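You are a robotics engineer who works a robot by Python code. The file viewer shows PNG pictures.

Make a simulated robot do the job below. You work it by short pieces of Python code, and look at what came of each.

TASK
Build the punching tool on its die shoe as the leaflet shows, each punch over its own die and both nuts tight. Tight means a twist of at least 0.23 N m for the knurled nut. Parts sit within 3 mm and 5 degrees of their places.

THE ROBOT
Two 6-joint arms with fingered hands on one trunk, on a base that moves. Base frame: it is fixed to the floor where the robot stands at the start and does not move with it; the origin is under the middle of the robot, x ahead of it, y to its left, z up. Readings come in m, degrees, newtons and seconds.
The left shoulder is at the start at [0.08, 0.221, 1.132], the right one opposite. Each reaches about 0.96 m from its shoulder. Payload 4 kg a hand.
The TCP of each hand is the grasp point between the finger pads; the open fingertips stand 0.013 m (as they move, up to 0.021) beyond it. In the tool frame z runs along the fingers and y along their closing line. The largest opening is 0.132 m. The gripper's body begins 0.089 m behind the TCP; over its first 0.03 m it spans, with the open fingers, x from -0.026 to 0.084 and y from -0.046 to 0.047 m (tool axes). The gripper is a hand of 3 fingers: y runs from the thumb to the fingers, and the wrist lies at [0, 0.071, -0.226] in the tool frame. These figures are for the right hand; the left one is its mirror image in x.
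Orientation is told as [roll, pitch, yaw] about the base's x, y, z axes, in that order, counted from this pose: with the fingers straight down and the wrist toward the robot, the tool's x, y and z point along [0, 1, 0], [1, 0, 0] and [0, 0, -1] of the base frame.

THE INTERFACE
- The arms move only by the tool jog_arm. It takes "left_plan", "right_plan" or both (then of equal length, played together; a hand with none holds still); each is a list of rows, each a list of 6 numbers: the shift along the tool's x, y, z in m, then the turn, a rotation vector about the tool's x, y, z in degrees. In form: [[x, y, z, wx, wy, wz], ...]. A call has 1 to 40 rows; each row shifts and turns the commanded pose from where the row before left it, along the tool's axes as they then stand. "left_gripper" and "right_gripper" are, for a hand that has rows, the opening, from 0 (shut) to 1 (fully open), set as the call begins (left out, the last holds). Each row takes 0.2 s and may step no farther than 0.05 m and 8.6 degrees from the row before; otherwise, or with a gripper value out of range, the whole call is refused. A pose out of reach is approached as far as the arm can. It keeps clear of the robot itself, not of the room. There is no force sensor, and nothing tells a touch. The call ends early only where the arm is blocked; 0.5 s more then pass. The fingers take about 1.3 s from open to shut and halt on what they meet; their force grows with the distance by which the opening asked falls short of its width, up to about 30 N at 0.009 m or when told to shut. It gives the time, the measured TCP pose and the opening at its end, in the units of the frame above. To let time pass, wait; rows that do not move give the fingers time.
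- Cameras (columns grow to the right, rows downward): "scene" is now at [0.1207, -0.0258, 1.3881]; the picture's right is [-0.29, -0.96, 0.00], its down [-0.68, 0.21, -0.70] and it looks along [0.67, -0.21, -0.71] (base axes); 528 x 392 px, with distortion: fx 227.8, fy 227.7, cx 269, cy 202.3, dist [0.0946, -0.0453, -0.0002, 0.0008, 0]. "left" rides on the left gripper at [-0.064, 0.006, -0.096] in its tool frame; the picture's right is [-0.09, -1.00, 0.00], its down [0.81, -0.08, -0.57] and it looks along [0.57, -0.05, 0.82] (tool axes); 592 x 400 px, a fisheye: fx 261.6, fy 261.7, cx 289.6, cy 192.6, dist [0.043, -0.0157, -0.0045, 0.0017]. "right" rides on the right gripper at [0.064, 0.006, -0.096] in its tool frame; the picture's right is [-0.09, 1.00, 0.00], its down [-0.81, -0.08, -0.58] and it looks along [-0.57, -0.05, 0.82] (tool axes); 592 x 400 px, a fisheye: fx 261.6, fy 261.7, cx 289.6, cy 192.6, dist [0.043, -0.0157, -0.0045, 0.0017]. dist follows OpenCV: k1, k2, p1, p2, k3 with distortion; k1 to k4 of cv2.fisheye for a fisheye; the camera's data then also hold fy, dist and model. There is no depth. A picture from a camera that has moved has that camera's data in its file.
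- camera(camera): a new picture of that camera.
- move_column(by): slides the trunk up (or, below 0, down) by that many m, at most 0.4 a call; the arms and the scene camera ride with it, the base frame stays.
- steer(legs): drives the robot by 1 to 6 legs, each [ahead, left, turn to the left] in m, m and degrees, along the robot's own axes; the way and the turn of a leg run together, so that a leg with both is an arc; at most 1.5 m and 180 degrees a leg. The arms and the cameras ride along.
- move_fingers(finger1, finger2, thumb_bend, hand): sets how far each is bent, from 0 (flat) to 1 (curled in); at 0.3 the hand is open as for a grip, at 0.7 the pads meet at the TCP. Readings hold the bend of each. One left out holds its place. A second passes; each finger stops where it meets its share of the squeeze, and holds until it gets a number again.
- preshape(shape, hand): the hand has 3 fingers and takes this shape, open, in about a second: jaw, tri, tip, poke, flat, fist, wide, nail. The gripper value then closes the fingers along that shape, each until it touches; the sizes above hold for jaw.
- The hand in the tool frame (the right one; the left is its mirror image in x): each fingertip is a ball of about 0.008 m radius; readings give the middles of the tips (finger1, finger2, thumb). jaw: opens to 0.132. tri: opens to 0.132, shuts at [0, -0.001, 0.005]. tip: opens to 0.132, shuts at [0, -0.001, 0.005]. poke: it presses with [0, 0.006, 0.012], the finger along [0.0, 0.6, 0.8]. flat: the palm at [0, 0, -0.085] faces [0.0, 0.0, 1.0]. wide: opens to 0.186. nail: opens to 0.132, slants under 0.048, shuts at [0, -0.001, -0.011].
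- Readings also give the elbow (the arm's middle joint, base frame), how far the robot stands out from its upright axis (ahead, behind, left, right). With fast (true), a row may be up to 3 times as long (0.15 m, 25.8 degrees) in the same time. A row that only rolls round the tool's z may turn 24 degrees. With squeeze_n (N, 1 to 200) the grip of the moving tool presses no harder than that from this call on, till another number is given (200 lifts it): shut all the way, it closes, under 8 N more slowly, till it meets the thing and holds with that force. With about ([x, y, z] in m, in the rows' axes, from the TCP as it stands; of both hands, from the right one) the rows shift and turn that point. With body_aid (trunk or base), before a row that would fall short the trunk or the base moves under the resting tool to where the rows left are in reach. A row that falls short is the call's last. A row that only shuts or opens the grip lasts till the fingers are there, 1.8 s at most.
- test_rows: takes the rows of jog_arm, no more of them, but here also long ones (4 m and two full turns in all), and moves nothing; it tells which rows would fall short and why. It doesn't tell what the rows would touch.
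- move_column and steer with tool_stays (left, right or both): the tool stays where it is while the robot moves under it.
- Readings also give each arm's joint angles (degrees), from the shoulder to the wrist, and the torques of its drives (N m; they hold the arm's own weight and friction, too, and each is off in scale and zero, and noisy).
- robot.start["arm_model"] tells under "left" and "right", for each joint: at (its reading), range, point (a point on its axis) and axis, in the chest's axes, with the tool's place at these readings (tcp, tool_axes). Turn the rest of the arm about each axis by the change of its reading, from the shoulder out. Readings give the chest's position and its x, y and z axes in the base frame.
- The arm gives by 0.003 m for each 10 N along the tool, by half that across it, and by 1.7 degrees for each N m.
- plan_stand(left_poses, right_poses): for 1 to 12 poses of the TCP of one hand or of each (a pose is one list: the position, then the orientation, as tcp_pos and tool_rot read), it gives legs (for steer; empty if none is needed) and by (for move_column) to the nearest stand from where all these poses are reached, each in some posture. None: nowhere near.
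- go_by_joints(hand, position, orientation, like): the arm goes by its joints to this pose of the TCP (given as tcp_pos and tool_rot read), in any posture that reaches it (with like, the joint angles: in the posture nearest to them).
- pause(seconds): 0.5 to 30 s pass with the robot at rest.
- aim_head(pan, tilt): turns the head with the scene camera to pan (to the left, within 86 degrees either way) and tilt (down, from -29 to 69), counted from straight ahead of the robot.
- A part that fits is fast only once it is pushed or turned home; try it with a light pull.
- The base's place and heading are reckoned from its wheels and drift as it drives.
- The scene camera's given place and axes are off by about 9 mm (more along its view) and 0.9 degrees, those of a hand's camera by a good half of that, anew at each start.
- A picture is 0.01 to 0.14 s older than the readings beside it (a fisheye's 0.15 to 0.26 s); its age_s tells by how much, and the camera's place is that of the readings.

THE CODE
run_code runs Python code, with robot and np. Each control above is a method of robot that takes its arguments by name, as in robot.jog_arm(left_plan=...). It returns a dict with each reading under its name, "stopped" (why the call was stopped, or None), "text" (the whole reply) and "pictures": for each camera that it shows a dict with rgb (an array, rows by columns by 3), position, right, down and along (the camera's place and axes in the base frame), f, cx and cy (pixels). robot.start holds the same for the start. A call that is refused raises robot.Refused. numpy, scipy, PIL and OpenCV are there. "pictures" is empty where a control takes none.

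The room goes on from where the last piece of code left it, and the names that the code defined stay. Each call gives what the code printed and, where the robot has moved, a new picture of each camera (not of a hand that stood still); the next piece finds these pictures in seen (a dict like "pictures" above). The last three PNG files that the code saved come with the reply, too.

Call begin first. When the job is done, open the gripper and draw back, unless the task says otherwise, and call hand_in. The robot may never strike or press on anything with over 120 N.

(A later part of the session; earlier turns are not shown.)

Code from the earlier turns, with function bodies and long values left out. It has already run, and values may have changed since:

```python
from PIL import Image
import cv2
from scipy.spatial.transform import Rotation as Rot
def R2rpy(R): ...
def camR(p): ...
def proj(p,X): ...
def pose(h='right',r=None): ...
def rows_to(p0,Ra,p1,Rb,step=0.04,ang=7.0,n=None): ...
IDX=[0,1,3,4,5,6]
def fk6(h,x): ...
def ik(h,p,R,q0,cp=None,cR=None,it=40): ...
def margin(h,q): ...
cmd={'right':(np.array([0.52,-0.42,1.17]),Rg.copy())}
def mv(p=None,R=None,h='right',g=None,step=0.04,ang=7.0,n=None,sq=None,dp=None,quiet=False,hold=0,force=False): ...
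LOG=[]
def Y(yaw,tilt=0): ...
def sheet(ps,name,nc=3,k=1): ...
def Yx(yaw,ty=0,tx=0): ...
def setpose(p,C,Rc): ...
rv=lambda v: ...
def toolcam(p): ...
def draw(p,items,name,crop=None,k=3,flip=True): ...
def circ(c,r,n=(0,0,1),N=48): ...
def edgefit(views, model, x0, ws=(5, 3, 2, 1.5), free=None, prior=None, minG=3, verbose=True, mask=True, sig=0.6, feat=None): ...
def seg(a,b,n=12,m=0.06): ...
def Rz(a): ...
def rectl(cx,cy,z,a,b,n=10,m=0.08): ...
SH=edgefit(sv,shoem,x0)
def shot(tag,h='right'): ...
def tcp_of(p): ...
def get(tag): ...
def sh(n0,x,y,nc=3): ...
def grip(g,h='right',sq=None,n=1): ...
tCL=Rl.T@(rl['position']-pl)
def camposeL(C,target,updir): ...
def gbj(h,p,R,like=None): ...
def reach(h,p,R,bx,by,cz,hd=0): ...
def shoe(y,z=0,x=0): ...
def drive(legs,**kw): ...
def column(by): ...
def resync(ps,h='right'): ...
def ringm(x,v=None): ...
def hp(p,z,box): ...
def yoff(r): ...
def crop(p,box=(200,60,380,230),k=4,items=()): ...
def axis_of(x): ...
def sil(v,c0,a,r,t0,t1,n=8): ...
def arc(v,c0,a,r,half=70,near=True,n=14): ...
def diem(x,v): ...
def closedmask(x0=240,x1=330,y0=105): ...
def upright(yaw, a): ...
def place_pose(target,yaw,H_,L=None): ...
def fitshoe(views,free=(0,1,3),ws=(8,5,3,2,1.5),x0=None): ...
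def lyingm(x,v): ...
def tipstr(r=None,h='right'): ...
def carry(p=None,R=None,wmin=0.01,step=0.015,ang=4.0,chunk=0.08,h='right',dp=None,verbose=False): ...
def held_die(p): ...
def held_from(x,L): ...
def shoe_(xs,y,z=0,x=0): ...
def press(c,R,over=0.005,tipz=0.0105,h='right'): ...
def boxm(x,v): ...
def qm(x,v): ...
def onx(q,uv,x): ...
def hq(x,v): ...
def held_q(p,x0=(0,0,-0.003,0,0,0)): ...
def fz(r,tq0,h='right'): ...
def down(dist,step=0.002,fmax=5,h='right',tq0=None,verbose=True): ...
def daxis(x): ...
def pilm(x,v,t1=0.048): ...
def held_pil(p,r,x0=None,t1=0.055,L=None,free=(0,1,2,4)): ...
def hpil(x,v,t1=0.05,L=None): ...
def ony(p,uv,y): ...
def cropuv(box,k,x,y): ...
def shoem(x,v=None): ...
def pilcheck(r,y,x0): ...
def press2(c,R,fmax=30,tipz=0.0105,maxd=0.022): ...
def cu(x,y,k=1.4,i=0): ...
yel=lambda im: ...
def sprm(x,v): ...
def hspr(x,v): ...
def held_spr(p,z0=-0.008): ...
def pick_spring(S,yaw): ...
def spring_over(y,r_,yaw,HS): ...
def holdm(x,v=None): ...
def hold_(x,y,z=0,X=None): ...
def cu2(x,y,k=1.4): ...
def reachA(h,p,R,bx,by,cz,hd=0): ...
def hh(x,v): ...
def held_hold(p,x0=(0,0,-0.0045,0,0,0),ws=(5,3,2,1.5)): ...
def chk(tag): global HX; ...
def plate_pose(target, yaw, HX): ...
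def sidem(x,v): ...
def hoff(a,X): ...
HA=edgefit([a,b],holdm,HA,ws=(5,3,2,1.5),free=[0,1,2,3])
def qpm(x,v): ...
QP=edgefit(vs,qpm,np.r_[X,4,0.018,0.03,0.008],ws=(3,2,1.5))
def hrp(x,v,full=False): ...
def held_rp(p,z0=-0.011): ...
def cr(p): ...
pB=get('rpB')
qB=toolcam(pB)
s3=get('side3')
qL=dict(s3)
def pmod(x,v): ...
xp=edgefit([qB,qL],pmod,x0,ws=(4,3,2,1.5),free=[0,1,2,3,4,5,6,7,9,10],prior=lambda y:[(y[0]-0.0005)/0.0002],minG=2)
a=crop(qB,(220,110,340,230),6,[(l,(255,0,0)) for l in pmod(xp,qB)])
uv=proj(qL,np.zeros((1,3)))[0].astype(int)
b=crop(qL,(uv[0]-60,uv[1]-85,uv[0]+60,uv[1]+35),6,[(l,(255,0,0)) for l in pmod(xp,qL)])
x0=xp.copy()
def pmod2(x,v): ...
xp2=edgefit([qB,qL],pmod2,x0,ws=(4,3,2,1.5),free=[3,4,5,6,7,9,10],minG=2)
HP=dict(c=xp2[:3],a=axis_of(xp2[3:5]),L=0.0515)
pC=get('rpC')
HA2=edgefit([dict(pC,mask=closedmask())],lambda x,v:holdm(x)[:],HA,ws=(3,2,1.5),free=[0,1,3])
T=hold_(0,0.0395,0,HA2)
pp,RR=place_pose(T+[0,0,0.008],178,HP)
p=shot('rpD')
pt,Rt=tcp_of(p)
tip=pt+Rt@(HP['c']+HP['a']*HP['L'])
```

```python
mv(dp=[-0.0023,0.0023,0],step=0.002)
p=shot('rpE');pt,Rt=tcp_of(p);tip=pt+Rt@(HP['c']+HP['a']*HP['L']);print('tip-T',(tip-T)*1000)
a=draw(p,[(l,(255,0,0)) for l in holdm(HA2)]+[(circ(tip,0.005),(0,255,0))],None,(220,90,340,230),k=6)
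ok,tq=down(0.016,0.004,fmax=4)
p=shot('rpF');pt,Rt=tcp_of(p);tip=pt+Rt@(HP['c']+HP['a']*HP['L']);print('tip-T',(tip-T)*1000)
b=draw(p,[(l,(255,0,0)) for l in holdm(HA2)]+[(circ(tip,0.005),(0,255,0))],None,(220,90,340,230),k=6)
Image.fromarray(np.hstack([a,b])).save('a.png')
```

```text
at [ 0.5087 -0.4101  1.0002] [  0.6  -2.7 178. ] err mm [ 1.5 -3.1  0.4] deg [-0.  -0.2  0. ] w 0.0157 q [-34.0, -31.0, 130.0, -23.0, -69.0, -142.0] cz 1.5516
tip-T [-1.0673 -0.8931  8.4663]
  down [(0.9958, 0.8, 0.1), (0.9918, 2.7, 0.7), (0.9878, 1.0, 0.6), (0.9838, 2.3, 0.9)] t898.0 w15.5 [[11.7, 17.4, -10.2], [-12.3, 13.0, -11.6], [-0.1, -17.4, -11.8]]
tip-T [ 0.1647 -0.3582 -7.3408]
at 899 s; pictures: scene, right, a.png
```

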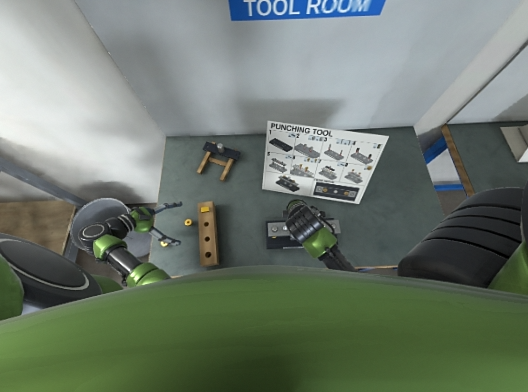

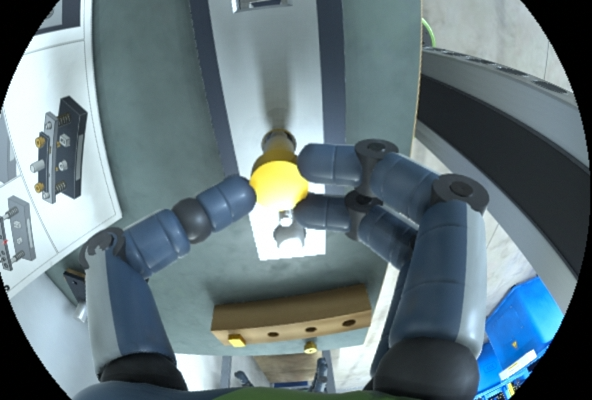

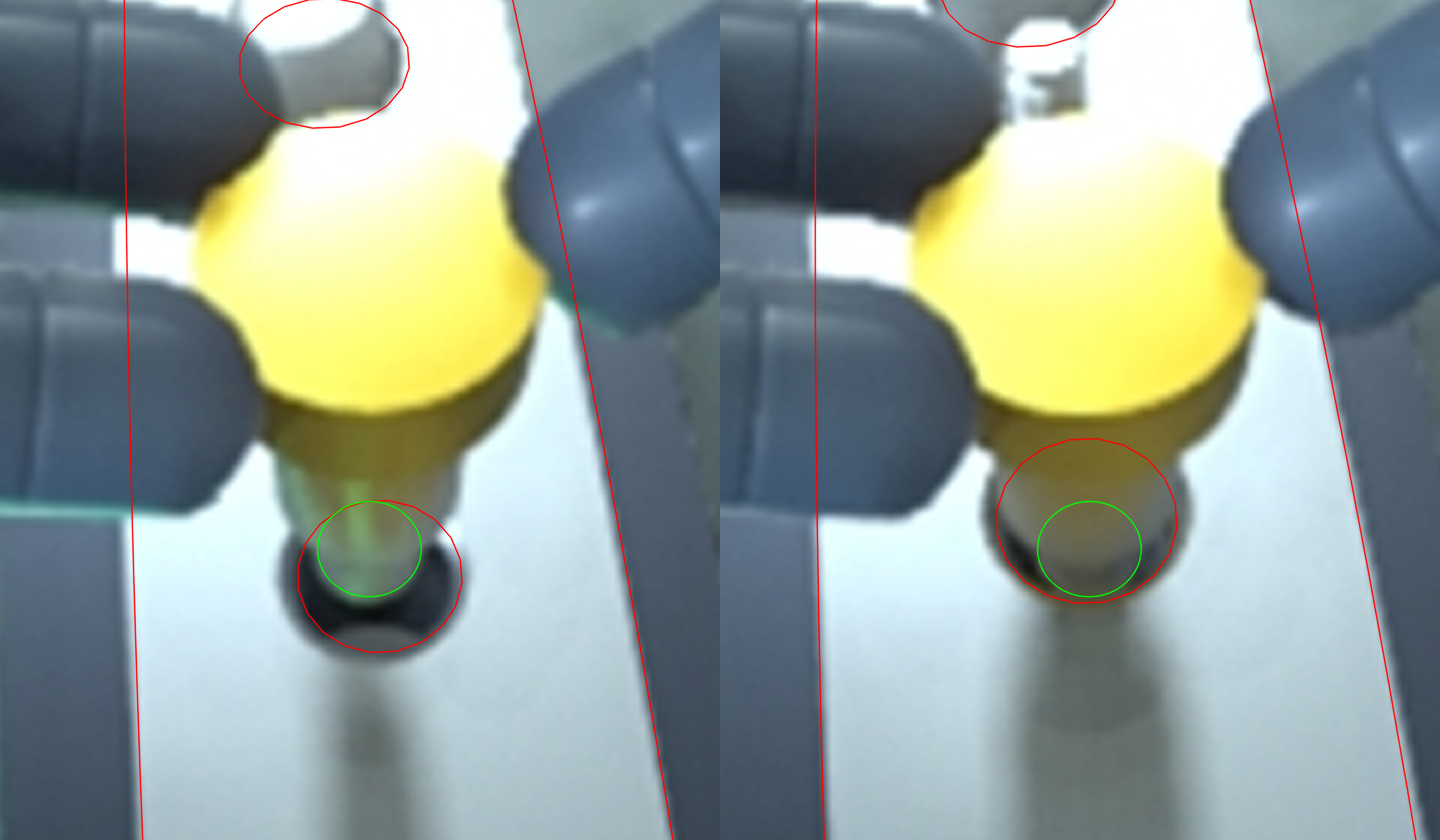

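```python
ok,tq=down(0.022,0.003,fmax=4,tq0=tq)
p=shot('rpG');x,q=held_rp(p)
a=crop(p,(200,90,360,230),5)
if ok:
    ok,tq=down(0.012,0.002,fmax=4,tq0=tq)
p=shot('rpH');x,q=held_rp(p);print(tcp_of(p)[0])
b=crop(p,(200,90,360,230),5)
Image.fromarray(np.hstack([a,b])).save('a.png')
```

```text
down [(0.981, 0.9, 0.7), (0.9783, 0.2, -0.0), (0.9755, 0.9, -0.3), (0.9728, 0.7, 1.1), (0.97, 1.3, 2.1), (0.9673, 0.6, 1.1), (0.9645, 0.7, 3.1), (0.9618, 1.4, 1.8)] t903.5 w16.4 [[11.7, 17.4, -10.2], [-11.6, 14.5, -12.0], [0.0, -17.2, -13.0]]
rpG [  0.5   0.1 -11.8] t904.0 w16.4 [[11.7, 17.4, -10.2], [-11.6, 14.5, -12.0], [0.0, -17.2, -13.0]]
  down [(0.9598, 1.4, 2.8), (0.9578, 1.5, 3.9), (0.9558, 0.7, 2.2), (0.9538, 1.0, 3.3), (0.9518, 0.3, 2.5), (0.9498, 1.0, 3.6)] t907.6 w16.0 [[11.7, 17.4, -10.2], [-11.6, 14.5, -12.0], [0.3, -17.6, -12.5]]
rpH [  0.5   0.5 -11.9] t908.1 w16.0 [[11.7, 17.4, -10.2], [-11.6, 14.5, -12.0], [0.3, -17.6, -12.5]]
[ 0.5078 -0.4083  0.9509]
at 908 s; pictures: scene, right, a.png
```

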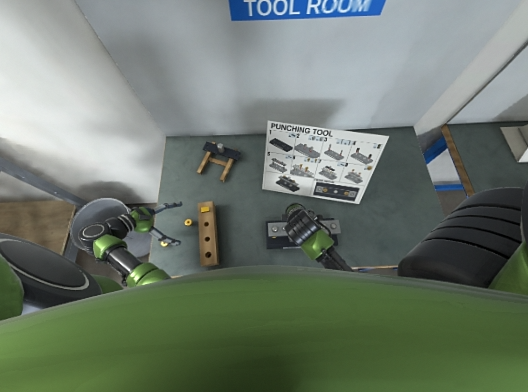

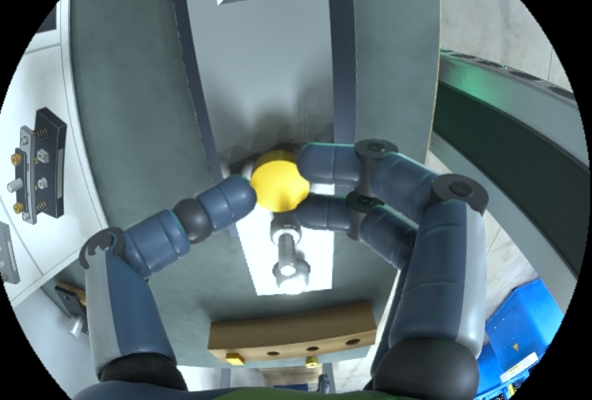

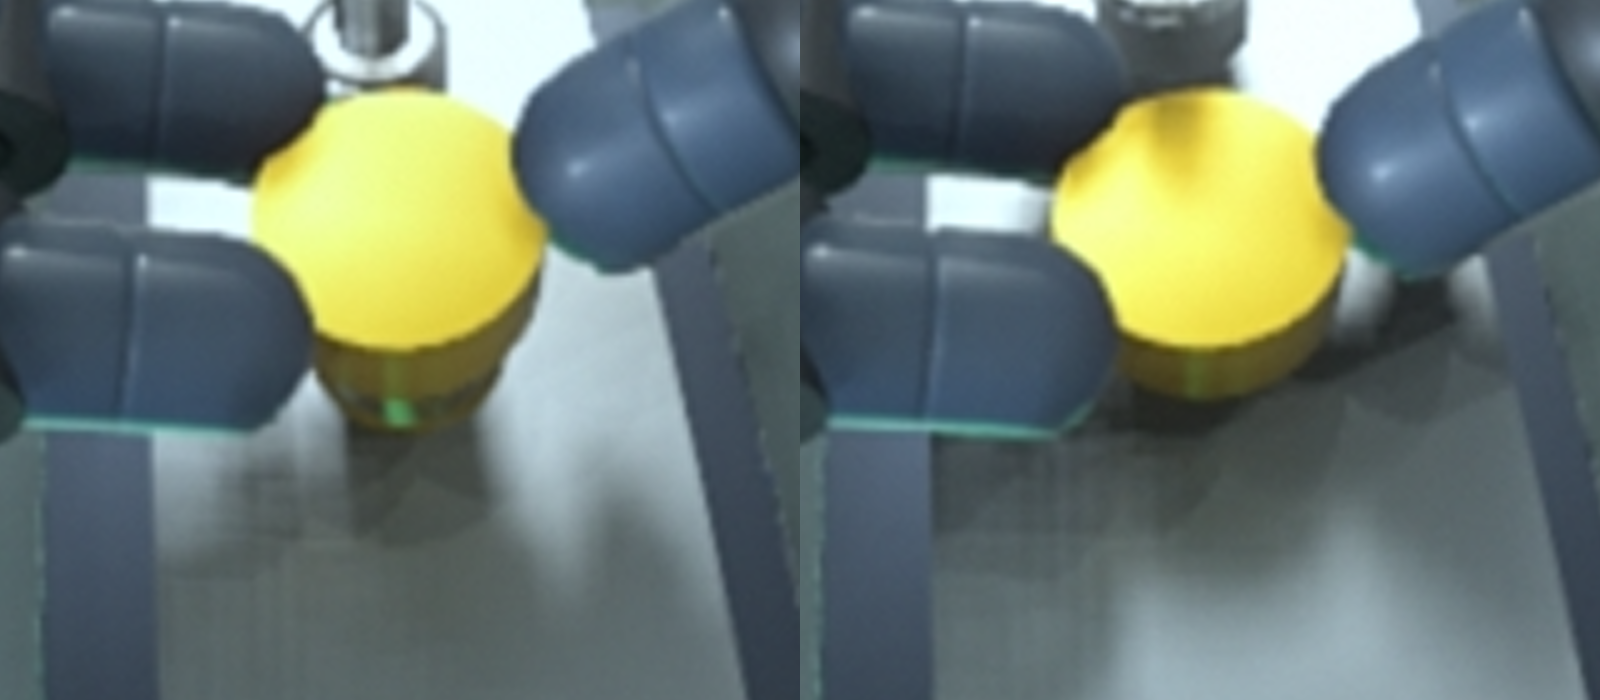

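```python
r=grip(0.2,sq=8);print(tipstr())
mv(dp=[0,0,0.02],step=0.005,quiet=True)
mv([0.5085,-0.425,1.03],Y(178),g=0.5,step=0.015)
p=shot('rpI')
draw(p,[(l,(255,0,0)) for l in holdm(HA2)]+[(circ(hold_(0,0.0395,0.01,HA2),0.012),(0,255,0))],'a.png',(150,0,420,260),k=4)
```

```text
t909.1 w25.7 [[12.6, 22.1, -10.1], [-11.9, 20.2, -11.2], [0.1, -22.0, -12.2]]
at [ 0.5095 -0.427   1.031 ] [  0.2  -0.2 178. ] err mm [ 1. -2.  1.] deg [-0.2  0.2  0. ] w 0.0659 q [-30.0, -34.0, 136.0, -21.0, -69.0, -147.0] cz 1.5516
at 913 s; pictures: scene, right, a.png
```

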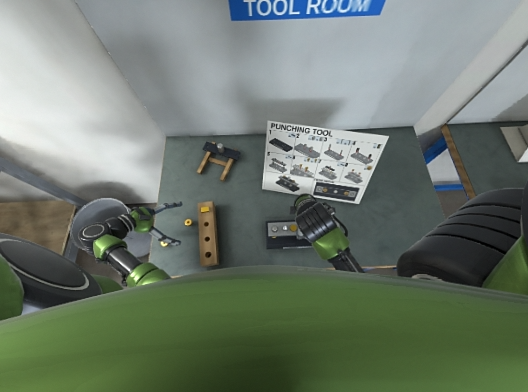

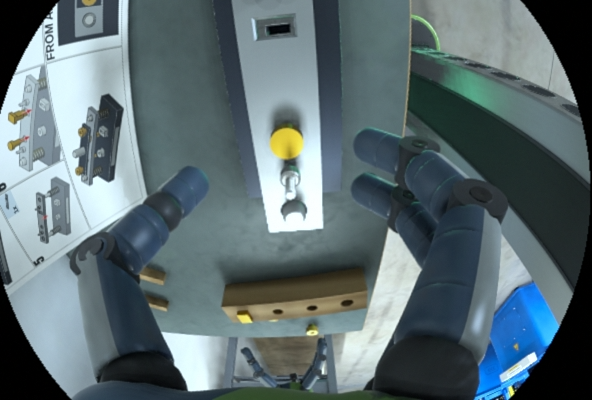

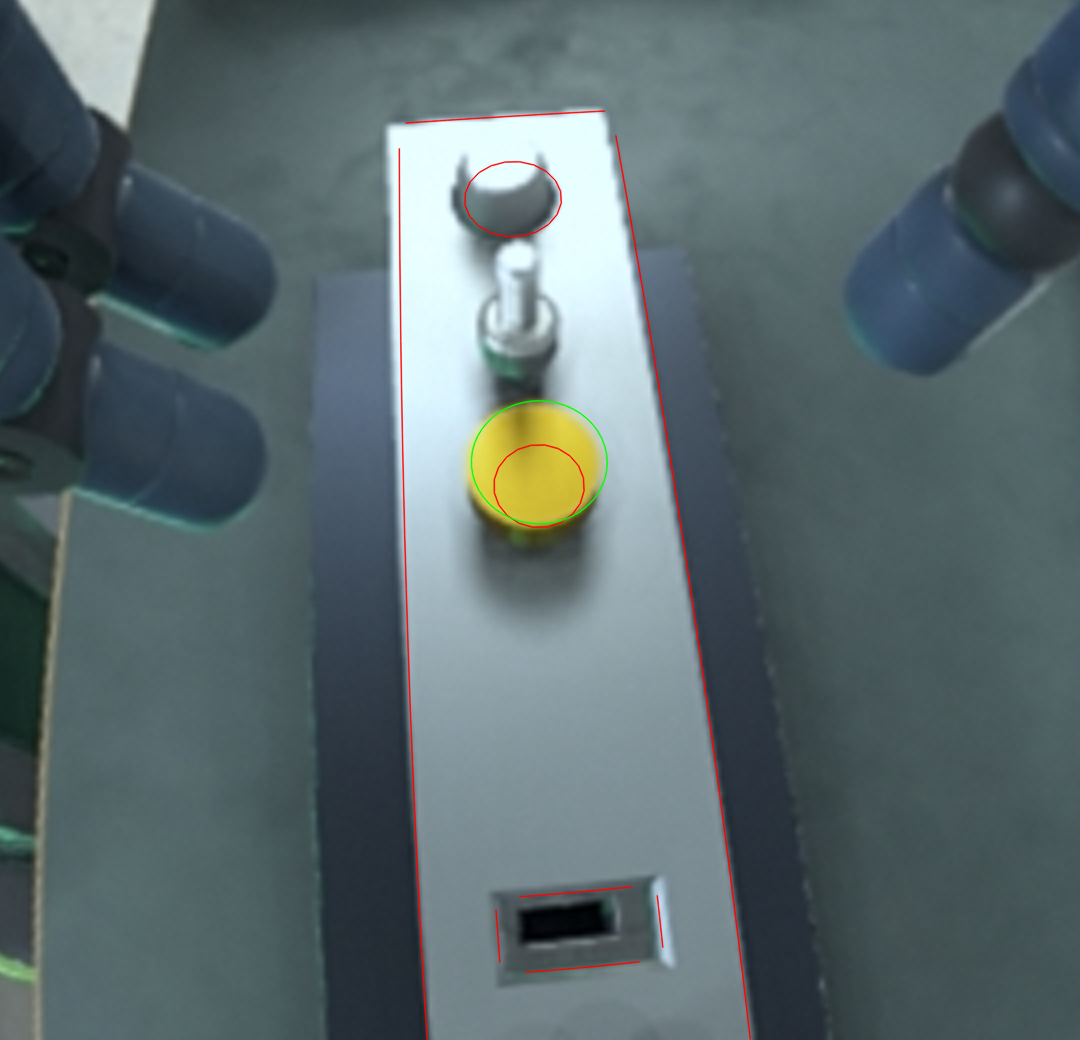

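```python
S=hold_(0,-0.04,0,HA2);print(S)
def reachB(h,p,R,bx,by,cz,hd=0):
    q,e=ik(h,p,R,[0,20,0,80,20,-70,140],np.array([bx,by,cz]),Rz(hd))
    if e>1e-3 or q[6]<0: return None
    P_=fk6(h,q[IDX])[3]@Rz(hd).T+[bx,by,cz]
    return (round(margin(h,q)),q[IDX].round().astype(int).tolist(),P_[2].round(2).tolist())
for bx,by in [(0.218,-0.2845),(0.218,-0.235),(0.15,-0.2),(0.11,-0.15),(0.11,-0.1)]:
  for cz in (1.552,1.585):
    print(bx,by,cz)
    print('   B pick',reachB('right',np.r_[QP[:2],0.898],Y(-86),bx,by,cz),' place',reachB('right',np.r_[S[:2],0.95],Y(-182.5),bx,by,cz),reachB('right',np.r_[S[:2],1.04],Y(-182.5),bx,by,cz))
    print('   L pick',reach('left',np.r_[QP[:2],0.898],Y(-86),bx,by,cz),' place',reach('left',np.r_[S[:2],0.95],Y(-182.5),bx,by,cz),reach('left',np.r_[S[:2],1.04],Y(-182.5),bx,by,cz))
print([ (j['range']) for j in robot.start['arm_model']['right']['joints']] if 'joints' in robot.start['arm_model']['right'] else robot.start['arm_model']['right'])
```

```text
[ 0.5046 -0.489   0.9513]
0.218 -0.2845 1.552
   B pick (52, [-47, 20, 61, 35, -57, 120], [0.41, -0.39, 1.21])  place None None
   L pick (16, [-13, -4, 92, -38, -99, -75], 1.18)  place (35, [-72, 10, 84, -37, -80, -109], 1.19) (23, [-72, 11, 98, -37, -92, -118], 1.19)
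0.218 -0.2845 1.585
   B pick (50, [-47, 22, 52, 38, -51, 115], [0.42, -0.38, 1.25])  place None None
   L pick (20, [-13, -3, 85, -38, -95, -72], 1.21)  place (35, [-72, 10, 78, -38, -76, -105], 1.22) (27, [-72, 10, 93, -37, -88, -114], 1.22)
0.218 -0.235 1.552
   B pick (54, [-43, 14, 70, 35, -61, 118], [0.39, -0.37, 1.2])  place (5, [12, -37, 124, 8, -48, 167], [0.1, -0.41, 1.23]) (3, [12, -38, 140, 7, -62, 169], [0.1, -0.41, 1.23])
   L pick (11, [-21, -2, 89, -37, -104, -69], 1.18)  place (33, [-74, 17, 74, -38, -79, -105], 1.21) (24, [-74, 18, 88, -37, -91, -115], 1.21)
0.218 -0.235 1.585
   B pick (59, [-43, 15, 62, 37, -56, 113], [0.4, -0.36, 1.23])  place (6, [12, -36, 118, 9, -43, 166], [0.11, -0.42, 1.26]) (3, [12, -38, 134, 7, -57, 169], [0.1, -0.41, 1.27])
   L pick (16, [-21, -1, 83, -36, -99, -65], 1.21)  place (33, [-74, 18, 67, -39, -74, -102], 1.24) (29, [-74, 17, 83, -37, -86, -111], 1.24)
0.15 -0.2 1.552
   B pick (51, [-34, 20, 62, 38, -64, 108], [0.36, -0.33, 1.21])  place (10, [17, -25, 118, 12, -54, 162], [0.11, -0.38, 1.2]) (7, [17, -24, 132, 10, -69, 165], [0.11, -0.39, 1.19])
   L pick (13, [-22, 10, 75, -36, -102, -67], 1.19)  place (39, [-68, 28, 58, -38, -71, -107], 1.24) (31, [-68, 27, 74, -36, -84, -116], 1.24)
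0.15 -0.2 1.585
   B pick (51, [-34, 22, 53, 41, -59, 103], [0.37, -0.32, 1.25])  place (12, [17, -25, 112, 13, -49, 160], [0.11, -0.38, 1.23]) (8, [17, -25, 127, 11, -64, 164], [0.11, -0.38, 1.23])
   L pick (18, [-22, 11, 67, -36, -97, -63], 1.23)  place (39, [-68, 30, 49, -40, -66, -102], 1.28) (36, [-68, 27, 69, -36, -79, -113], 1.27)
0.11 -0.15 1.552
   B pick (47, [-27, 21, 59, 40, -68, 102], [0.34, -0.29, 1.22])  place (19, [25, -17, 112, 17, -59, 153], [0.12, -0.34, 1.18]) (14, [25, -15, 126, 15, -73, 158], [0.13, -0.35, 1.18])
   L pick (14, [-26, 20, 61, -35, -101, -61], 1.21)  place (24, [-66, 46, 26, -42, -59, -98], 1.32) (39, [-66, 39, 54, -36, -76, -113], 1.28)
0.11 -0.15 1.585
   B pick (47, [-27, 24, 49, 42, -63, 96], [0.35, -0.29, 1.26])  place (20, [25, -17, 106, 18, -53, 152], [0.12, -0.34, 1.21]) (16, [25, -16, 121, 15, -68, 156], [0.13, -0.34, 1.21])
   L pick (20, [-26, 23, 51, -34, -95, -57], 1.25)  place None (41, [-66, 40, 47, -37, -71, -109], 1.32)
0.11 -0.1 1.552
   B pick (42, [-22, 17, 65, 40, -73, 99], [0.33, -0.27, 1.21])  place (28, [34, -13, 109, 22, -62, 144], [0.15, -0.29, 1.18]) (22, [34, -11, 122, 20, -76, 150], [0.16, -0.3, 1.18])
   L pick (13, [-31, 25, 53, -33, -102, -56], 1.23)  place None (25, [-68, 53, 27, -39, -67, -103], 1.36)
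0.11 -0.1 1.585
   B pick (47, [-22, 19, 56, 41, -68, 94], [0.34, -0.26, 1.24])  place (30, [34, -13, 103, 23, -57, 142], [0.15, -0.3, 1.21]) (24, [34, -12, 118, 21, -71, 148], [0.15, -0.3, 1.21])
   L pick (20, [-31, 28, 42, -32, -95, -51], 1.27)  place None None
{'at': [2.49, 79.53, 0.0, 130.69, 1.7, 109.93, -1.33], 'range': [[-107.0, 107.0], [-66.0, 124.0], [0.0, 0.0], [2.0, 147.0], [-164.0, 164.0], [-115.0, 115.0], [-172.0, 172.0]], 'point': [[0.076, -0.2214, 0.1039], [0.0763, -0.2213, 0.0003], [0.1869, -0.2261, -0.0198], [0.4517, -0.2377, -0.0293], [0.4291, -0.2367, 0.0843], [0.3115, -0.2317, 0.2849], [0.2668, -0.2317, 0.231]], 'axis': [[0.0032, 0.0004, -1.0], [-0.0435, -0.9991, -0.0006], [0.0, 0.0, 0.0], [-0.0435, -0.9991, -0.0006], [-0.5056, 0.0215, 0.8625], [-0.018, -0.9997, 0.0144], [-0.6386, 0.0004, -0.7696]], 'slides': [False, False, False, False, False, False, False], 'tcp': [0.242, -0.2316, 0.0589], 'tool_axes': [[0.0001, 1.0, 0.0004], [1.0, -0.0001, 0.0055], [0.0055, 0.0004, -1.0]]}
at 913 s; pictures: none, as the robot has not moved
```

```python
def rng(h,p,bx,by,cz,hd=0,m=8):
    out=[]
    for yaw in range(-180,180,6):
        r=reach(h,np.array(p),Y(yaw),bx,by,cz,hd)
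        if r and r[0]>=m: out.append(yaw)
    # group
    g=[];
    for y in out:
        if g and y-g[-1][1]==6: g[-1][1]=y
        else: g.append([y,y])
    return g
bx,by=0.2183,-0.2845
for cz in (1.50,1.552,1.585):
    print(cz)
    for nm,p in [('QP',[0.631,-0.074,0.898]),('slot',[0.505,-0.489,0.95]),('slotup',[0.505,-0.489,1.03]),('top',[0.923,-0.14,0.90]),('topPl',[0.507,-0.45,1.02]),('nut1',[0.596,0.003,0.85]),('nut2',[0.519,0.091,0.85]),('studL',[0.51,-0.38,0.985]),('studR',[0.504,-0.52,0.985])]:
        print('  ',nm,'L',rng('left',p,bx,by,cz),'R',rng('right',p,bx,by,cz))
```

```text
1.5
   QP L [[-168, -84], [84, 168]] R [[-180, -144], [-114, 36], [66, 174]]
   slot L [[-180, -150], [24, 102], [132, 174]] R [[-162, -96], [102, 174]]
   slotup L [[-180, -168], [36, 96], [132, 174]] R []
   top L [[-174, -114], [102, 162]] R []
   topPl L [[-180, -168], [42, 102], [138, 174]] R [[-102, -96], [126, 132]]
   nut1 L [[-180, -180], [-156, -60], [84, 174]] R [[-180, -132], [-108, -42], [162, 174]]
   nut2 L [[-180, -156], [-132, -42], [108, 174]] R [[-144, -120], [-102, -72]]
   studL L [[-180, -156], [42, 108], [138, 174]] R [[-180, -162], [-138, -72], [138, 174]]
   studR L [[-180, -156], [24, 96], [132, 174]] R [[-174, -108], [102, 162]]
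1.552
   QP L [[-168, -72], [72, 168]] R [[-180, -138], [-114, -18], [120, 174]]
   slot L [[-180, -138], [12, 102], [132, 174]] R [[-162, -84], [90, 174]]
   slotup L [[-180, -156], [30, 102], [132, 174]] R [[-162, -102], [108, 174]]
   top L [[-174, -150], [132, 162]] R []
   topPl L [[-180, -156], [30, 102], [132, 174]] R [[-180, -180], [-156, -90], [114, 174]]
   nut1 L [[-180, -180], [-156, -48], [72, 174]] R [[-162, -132], [-108, -78]]
   nut2 L [[-180, -156], [-138, -24], [96, 174]] R []
   studL L [[-180, -144], [36, 108], [138, 174]] R [[-180, -162], [-138, -66], [126, 174]]
   studR L [[-180, -144], [12, 102], [132, 174]] R [[-174, -96], [90, 162]]
1.585
   QP L [[-168, -66], [60, 168]] R [[-180, -138], [-114, -36], [144, 174]]
   slot L [[-180, -126], [0, 102], [132, 174]] R [[-168, -78], [84, 174]]
   slotup L [[-180, -150], [24, 102], [132, 174]] R [[-162, -90], [102, 174]]
   top L [] R []
   topPl L [[-180, -150], [24, 102], [132, 174]] R [[-180, -174], [-156, -78], [108, 174]]
   nut1 L [[-180, -180], [-156, -30], [54, 174]] R []
   nut2 L [[-180, -156], [-138, -12], [78, 174]] R []
   studL L [[-180, -138], [24, 108], [138, 174]] R [[-180, -162], [-138, -60], [120, 174]]
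   studR L [[-180, -132], [6, 102], [126, 174]] R [[-174, -90], [84, 168]]
at 913 s; pictures: none, as the robot has not moved
```

```python
mv([0.5085,-0.425,1.05],Y(170),step=0.02,quiet=True)
mv([0.53,-0.68,1.06],Y(120),step=0.03)
mv(dp=[0,0,0.12],h='left',step=0.03)
print(reach('left',np.array([0.58,-0.04,1.10]),Y(155),0.2183,-0.2845,1.552),reach('left',np.array([0.58,-0.04,1.10]),Y(-150),0.2183,-0.2845,1.552))
mv([0.58,-0.04,1.10],Y(155),h='left',step=0.03)
```

```text
at [ 0.5252 -0.6067  1.057 ] [ -0.3   0.  135. ] err mm [-4.8 73.3 -3. ] deg [ 0.2 -0.2 15. ] w 0.0659 q [16.0, -29.0, 139.0, -18.0, -74.0, -152.0] cz 1.5516
at [0.5731 0.0182 1.0559] [ 48.2   4.1 177.8] err mm [-0.7 -0.4  1. ] deg [ 0.1 -0.2 -0. ] w 0.132 q [51.0, -9.0, 109.0, 63.0, -98.0, 155.0] cz 1.5516
(8, [14, -19, 139, 24, -87, 147], 1.19) (7, [-3, -20, 140, -20, -85, -152], 1.19)
at [ 0.5802 -0.0395  1.1028] [ -0.2   0.3 155.1] err mm [0.2 0.5 2.8] deg [ 0.1 -0.4  0.1] w 0.132 q [14.0, -20.0, 140.0, 24.0, -87.0, 147.0] cz 1.5516
at 919 s; pictures: scene, right, left
```

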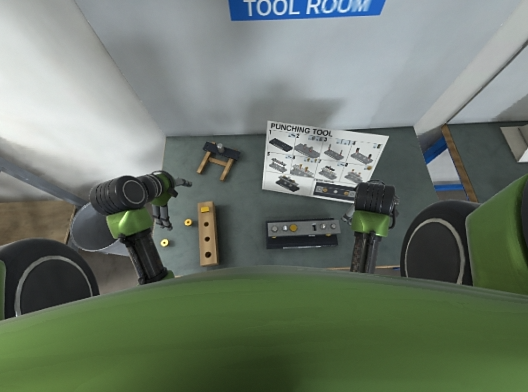

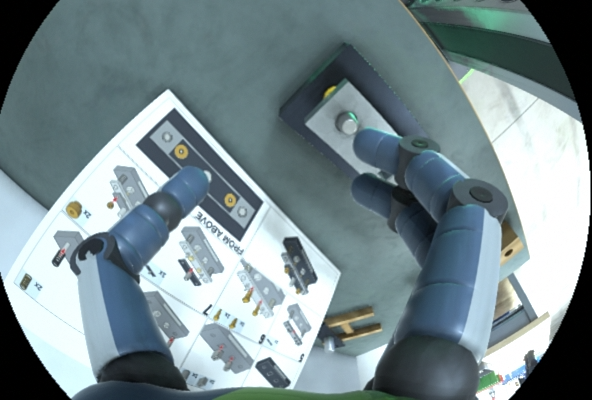

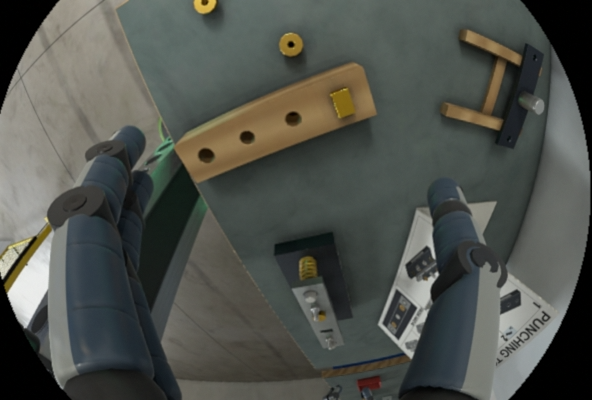

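```python
cmd['right']=pose('right')
ps=[shot('rs') for i in range(1)];print(tcp_of(ps[0])[0],cmd['right'][0])
rows=rows_to(cmd['right'][0],cmd['right'][1],np.array([0.53,-0.68,1.06]),Y(120),0.03,7)
print(robot.test_rows(right_plan=rows)['text'][:900])
print(reach('left',np.array([0.62,-0.07,1.08]),Y(-140),0.2183,-0.2845,1.552))
r=gbj('left',[0.62,-0.07,1.08],Y(-140),like=[-10,-12,0,130,-25,-90,-135]);print(r['left_joint angles'],r['stopped'])
```

```text
[ 0.5252 -0.607   1.0571] [ 0.5255 -0.6068  1.0568]
right hand would fall short: row 1, 2, 3 (row 1: the arm would meet the robot's body; short by 0.024 m and 5.0 degrees; another posture of the arm reaches the last pose; with body_aid the robot looks for a place from which the rows are in reach)
right fingertips at the last pose, as now bent (base frame): [[0.498, -0.65, 1.06], [0.519, -0.638, 1.06], [0.55, -0.716, 1.061]]
(17, [-11, -13, 130, -30, -90, -137], 1.18)
t 925.8 left [0.6205, -0.0706, 1.0809] [0.1, -0.2, -140.0] w 0.132 q [-10.9, -12.6, 0.0, 130.8, -29.7, -90.3, -137.0] stop None chest z 1.552
[-10.9, -12.6, 0.0, 130.8, -29.7, -90.3, -137.0] None
at 926 s; pictures: scene, left
```

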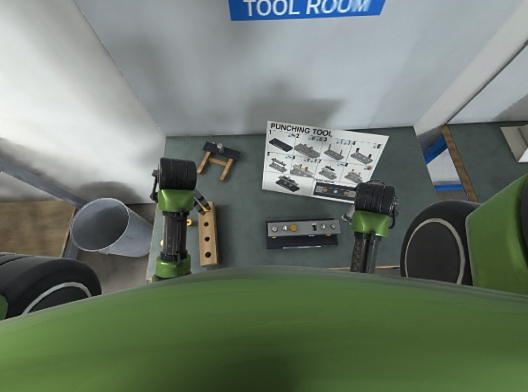

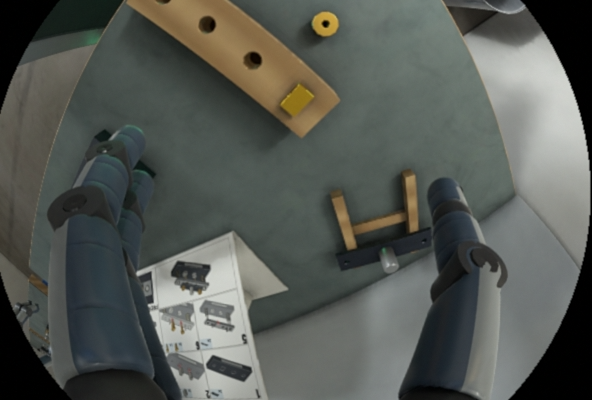

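```python
_mv0=mv
def mv(p=None,R=None,h='right',**kw):
    r=_mv0(p,R,h,**kw);pm,Rm=pose(h)
    if np.linalg.norm(pm-cmd[h][0])>0.012 or Rot.from_matrix(Rm@cmd[h][1].T).magnitude()>0.09:
        print('SHORT',pm,cmd[h][0],r['text'][:300]);cmd[h]=(pm,Rm);raise Exception('short')
    return r
def tr(h,p,R):
    t=robot.test_rows(**{h+'_plan':rows_to(cmd[h][0],cmd[h][1],np.array(p,float),R,0.04,7)})['text'];return t.split('\n')[0][:220]
for p,y in [([0.62,-0.72,1.08],115),([0.60,-0.75,1.08],100),([0.65,-0.70,1.08],110)]:
    print(p,y,tr('right',p,Y(y)))
```

```text
[0.62, -0.72, 1.08] 115 right hand would fall short: row 1, 2, 3, 4 (row 1: the arm would meet the robot's body; short by 0.037 m and 5.0 degrees; another posture of the arm reaches the last pose; with body_aid the robot looks for a place from 
[0.6, -0.75, 1.08] 100 right hand would fall short: row 1, 2, 3, 4, 5 (row 1: the arm would meet the robot's body; short by 0.027 m and 6.0 degrees; another posture of the arm reaches the last pose; with body_aid the robot looks for a place fr
[0.65, -0.7, 1.08] 110 every row is in reach
at 926 s; pictures: scene
```

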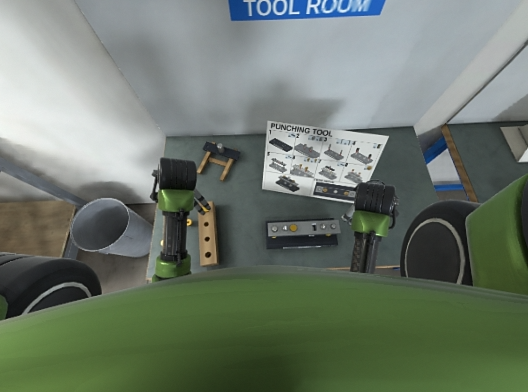

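```python
mv([0.65,-0.70,1.08],Y(110),step=0.03)
mv([0.56,-0.22,1.06],Y(-170),h='left',step=0.03)
n0=len(LOG)
plan=[([0.51,-0.40,1.05],Yx(-182,0,0)),([0.51,-0.45,1.03],Yx(-182,15,0)),([0.51,-0.44,1.05],Yx(-182,-15,0)),([0.50,-0.44,1.04],Yx(-160,0,10)),([0.52,-0.42,1.04],Yx(-215,0,0)),([0.52,-0.38,1.04],Yx(-200,0,-12)),([0.51,-0.36,1.03],Yx(-182,-10,0)),([0.51,-0.47,1.02],Yx(-182,0,0))]
for p,R in plan:
    t=tr('left',p,R)
    if 'every' not in t: print(p,t);continue
    mv(p,R,h='left',step=0.03,quiet=True);shot('calL','left')
sheet(LOG[n0:],'a.png',3,1);NL=n0
```

```text
at [ 0.6498 -0.7001  1.0805] [  0.3   0.3 109.8] err mm [-0.2 -0.1  0.5] deg [-0.4  0.2 -0.2] w 0.0659 q [21.0, -1.0, 119.0, -29.0, -90.0, -139.0] cz 1.5517
at [ 0.5595 -0.2202  1.0596] [   0.2   -0.1 -169.8] err mm [-0.5 -0.2 -0.4] deg [-0.2  0.1  0.2] w 0.132 q [-41.0, -17.0, 131.0, -30.0, -87.0, -134.0] cz 1.5517
[0.5, -0.44, 1.04] left hand would fall short: row 4 (row 4: the arm would meet the other arm; short by 0.002 m and 3.0 degrees; the last pose is in reach with the trunk moved by -0.05 m; with body_aid the robot looks for a place from whic
at 944 s; pictures: scene, right, left, a.png
```

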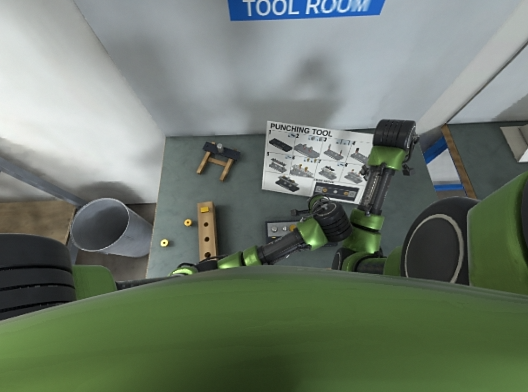

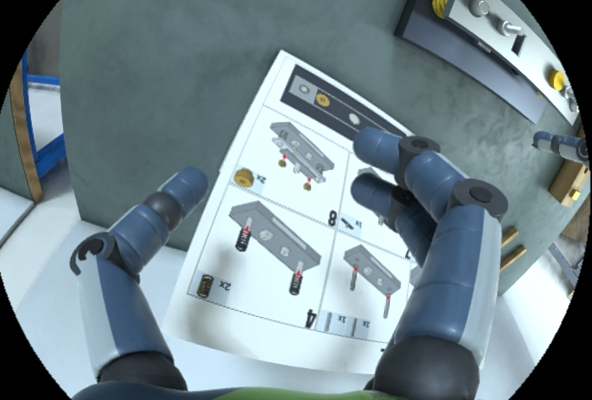

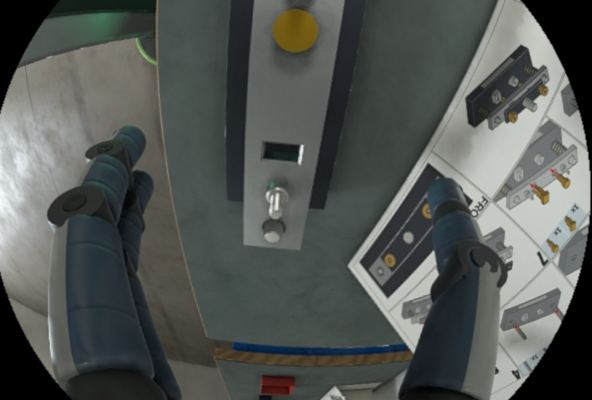

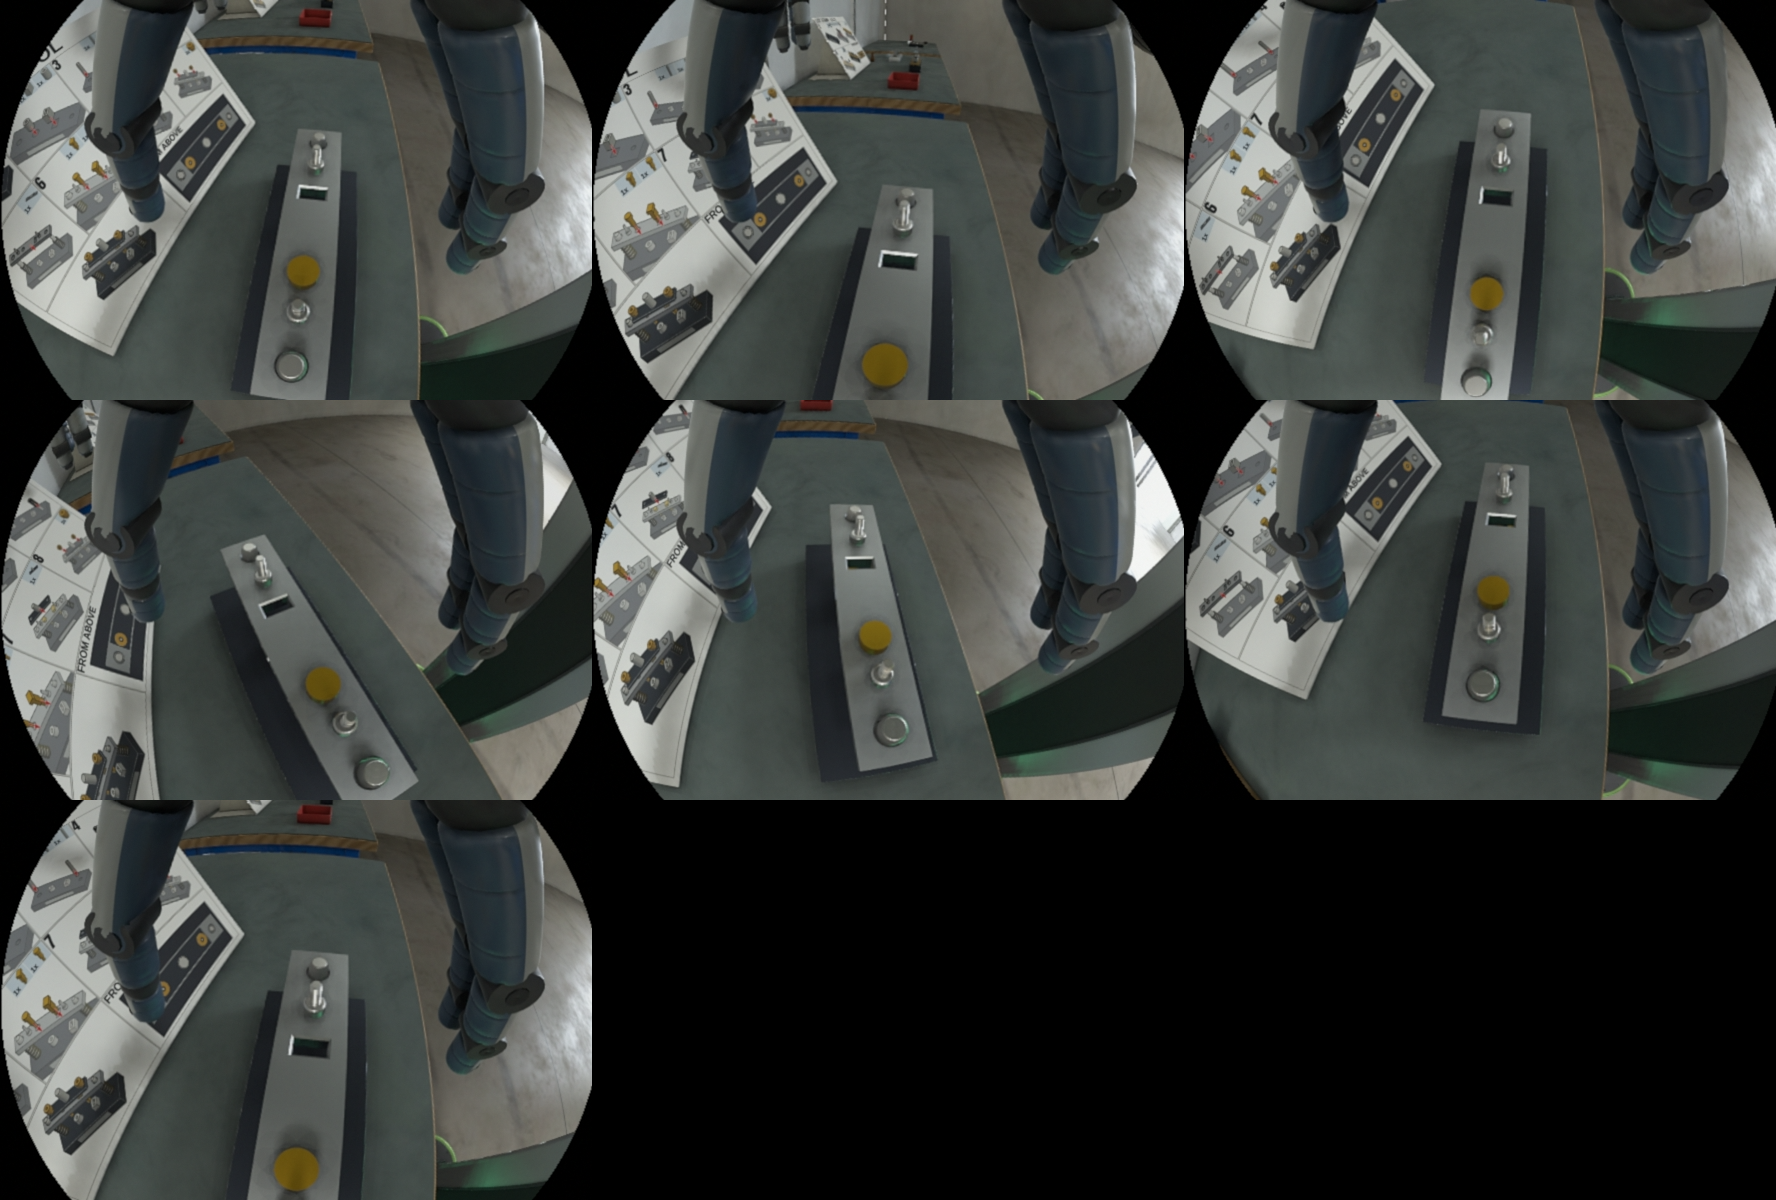

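```python
FML=np.zeros((400,592),np.uint8);cv2.circle(FML,(290,193),280,1,-1)
cv2.fillPoly(FML,[np.array([(40,400),(40,190),(85,135),(125,115),(155,125),(165,190),(175,300),(200,400)],np.int32),np.array([(390,400),(420,270),(420,175),(455,168),(515,250),(510,400)],np.int32)],0)
VL=[dict(p) for p in LOG[NL:NL+7]]
tl=np.mean([p['tcp'][1].T@(p['raw'][0]-p['tcp'][0]) for p in LOG if p['h']=='left'],0)
Rl=Rot.from_matrix(np.array([p['tcp'][1].T@p['raw'][1] for p in LOG if p['h']=='left'])).mean().as_matrix();print(tl,tCL)
for v in VL:
    pt,Rt=v['tcp'];Rc=Rot.from_matrix(np.array([v['raw'][1],Rt@Rl])).mean().as_matrix();C=(v['raw'][0]+pt+Rt@tl)/2
    setpose(v,C,Rc);v['mask']=FML
for i,v in enumerate(VL): v['i']=i
def asm(H,Sx):
    R=Rz(H[3]);ls=[l@R.T+H[:3] for l in rectl(0,0,0,0.0501,0.2642,24,0.03)+[circ([0,0.0397,0.010],0.012,N=20)]]
    R=Rz(Sx[3]);ls+=[l@R.T+Sx[:3] for l in rectl(0,0,0,0.1088,0.2796,20)]
    return ls
def calm(x,v):
    C0,R0=v['position'],camR(v);d=x[14+6*v['i']:20+6*v['i']]
    C=C0+R0@x[:3]+d[:3];Rc=rv(d[3:])@R0@rv(x[3:6])
    ls=asm(x[6:10],x[10:14]);M=R0@Rc.T
    return [(l-C)@M.T+C0 for l in ls]
x0=np.r_[np.zeros(6),HA[:3],-2.5,SH[:4],np.zeros(6*7)]
pri=lambda y:np.r_[(y[6:9]-HA[:3])/0.002,(y[10:13]-SH[:3])/0.002,(y[14:].reshape(-1,6)/np.r_[[0.0005]*3,[0.0015]*3]).ravel()]*0.7
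xa=edgefit(VL,calm,x0,ws=(12,8,5,3),free=range(6),minG=2);print(xa[:6])
ims=[draw(v,[(l,(255,0,0)) for l in calm(xa,v)],None,(150,0,450,330),2) for v in VL[:6]]
Image.fromarray(np.vstack([np.hstack(ims[:3]),np.hstack(ims[3:])])).save('a.png')
```

```text
[-0.0622  0.0057 -0.0956] [-0.0657  0.0071 -0.0971]
edgefit n 1042 med|r| 0.51
[ 0.0011  0.0001  0.0057  0.0089 -0.004  -0.0183]
at 944 s; pictures: a.png
```

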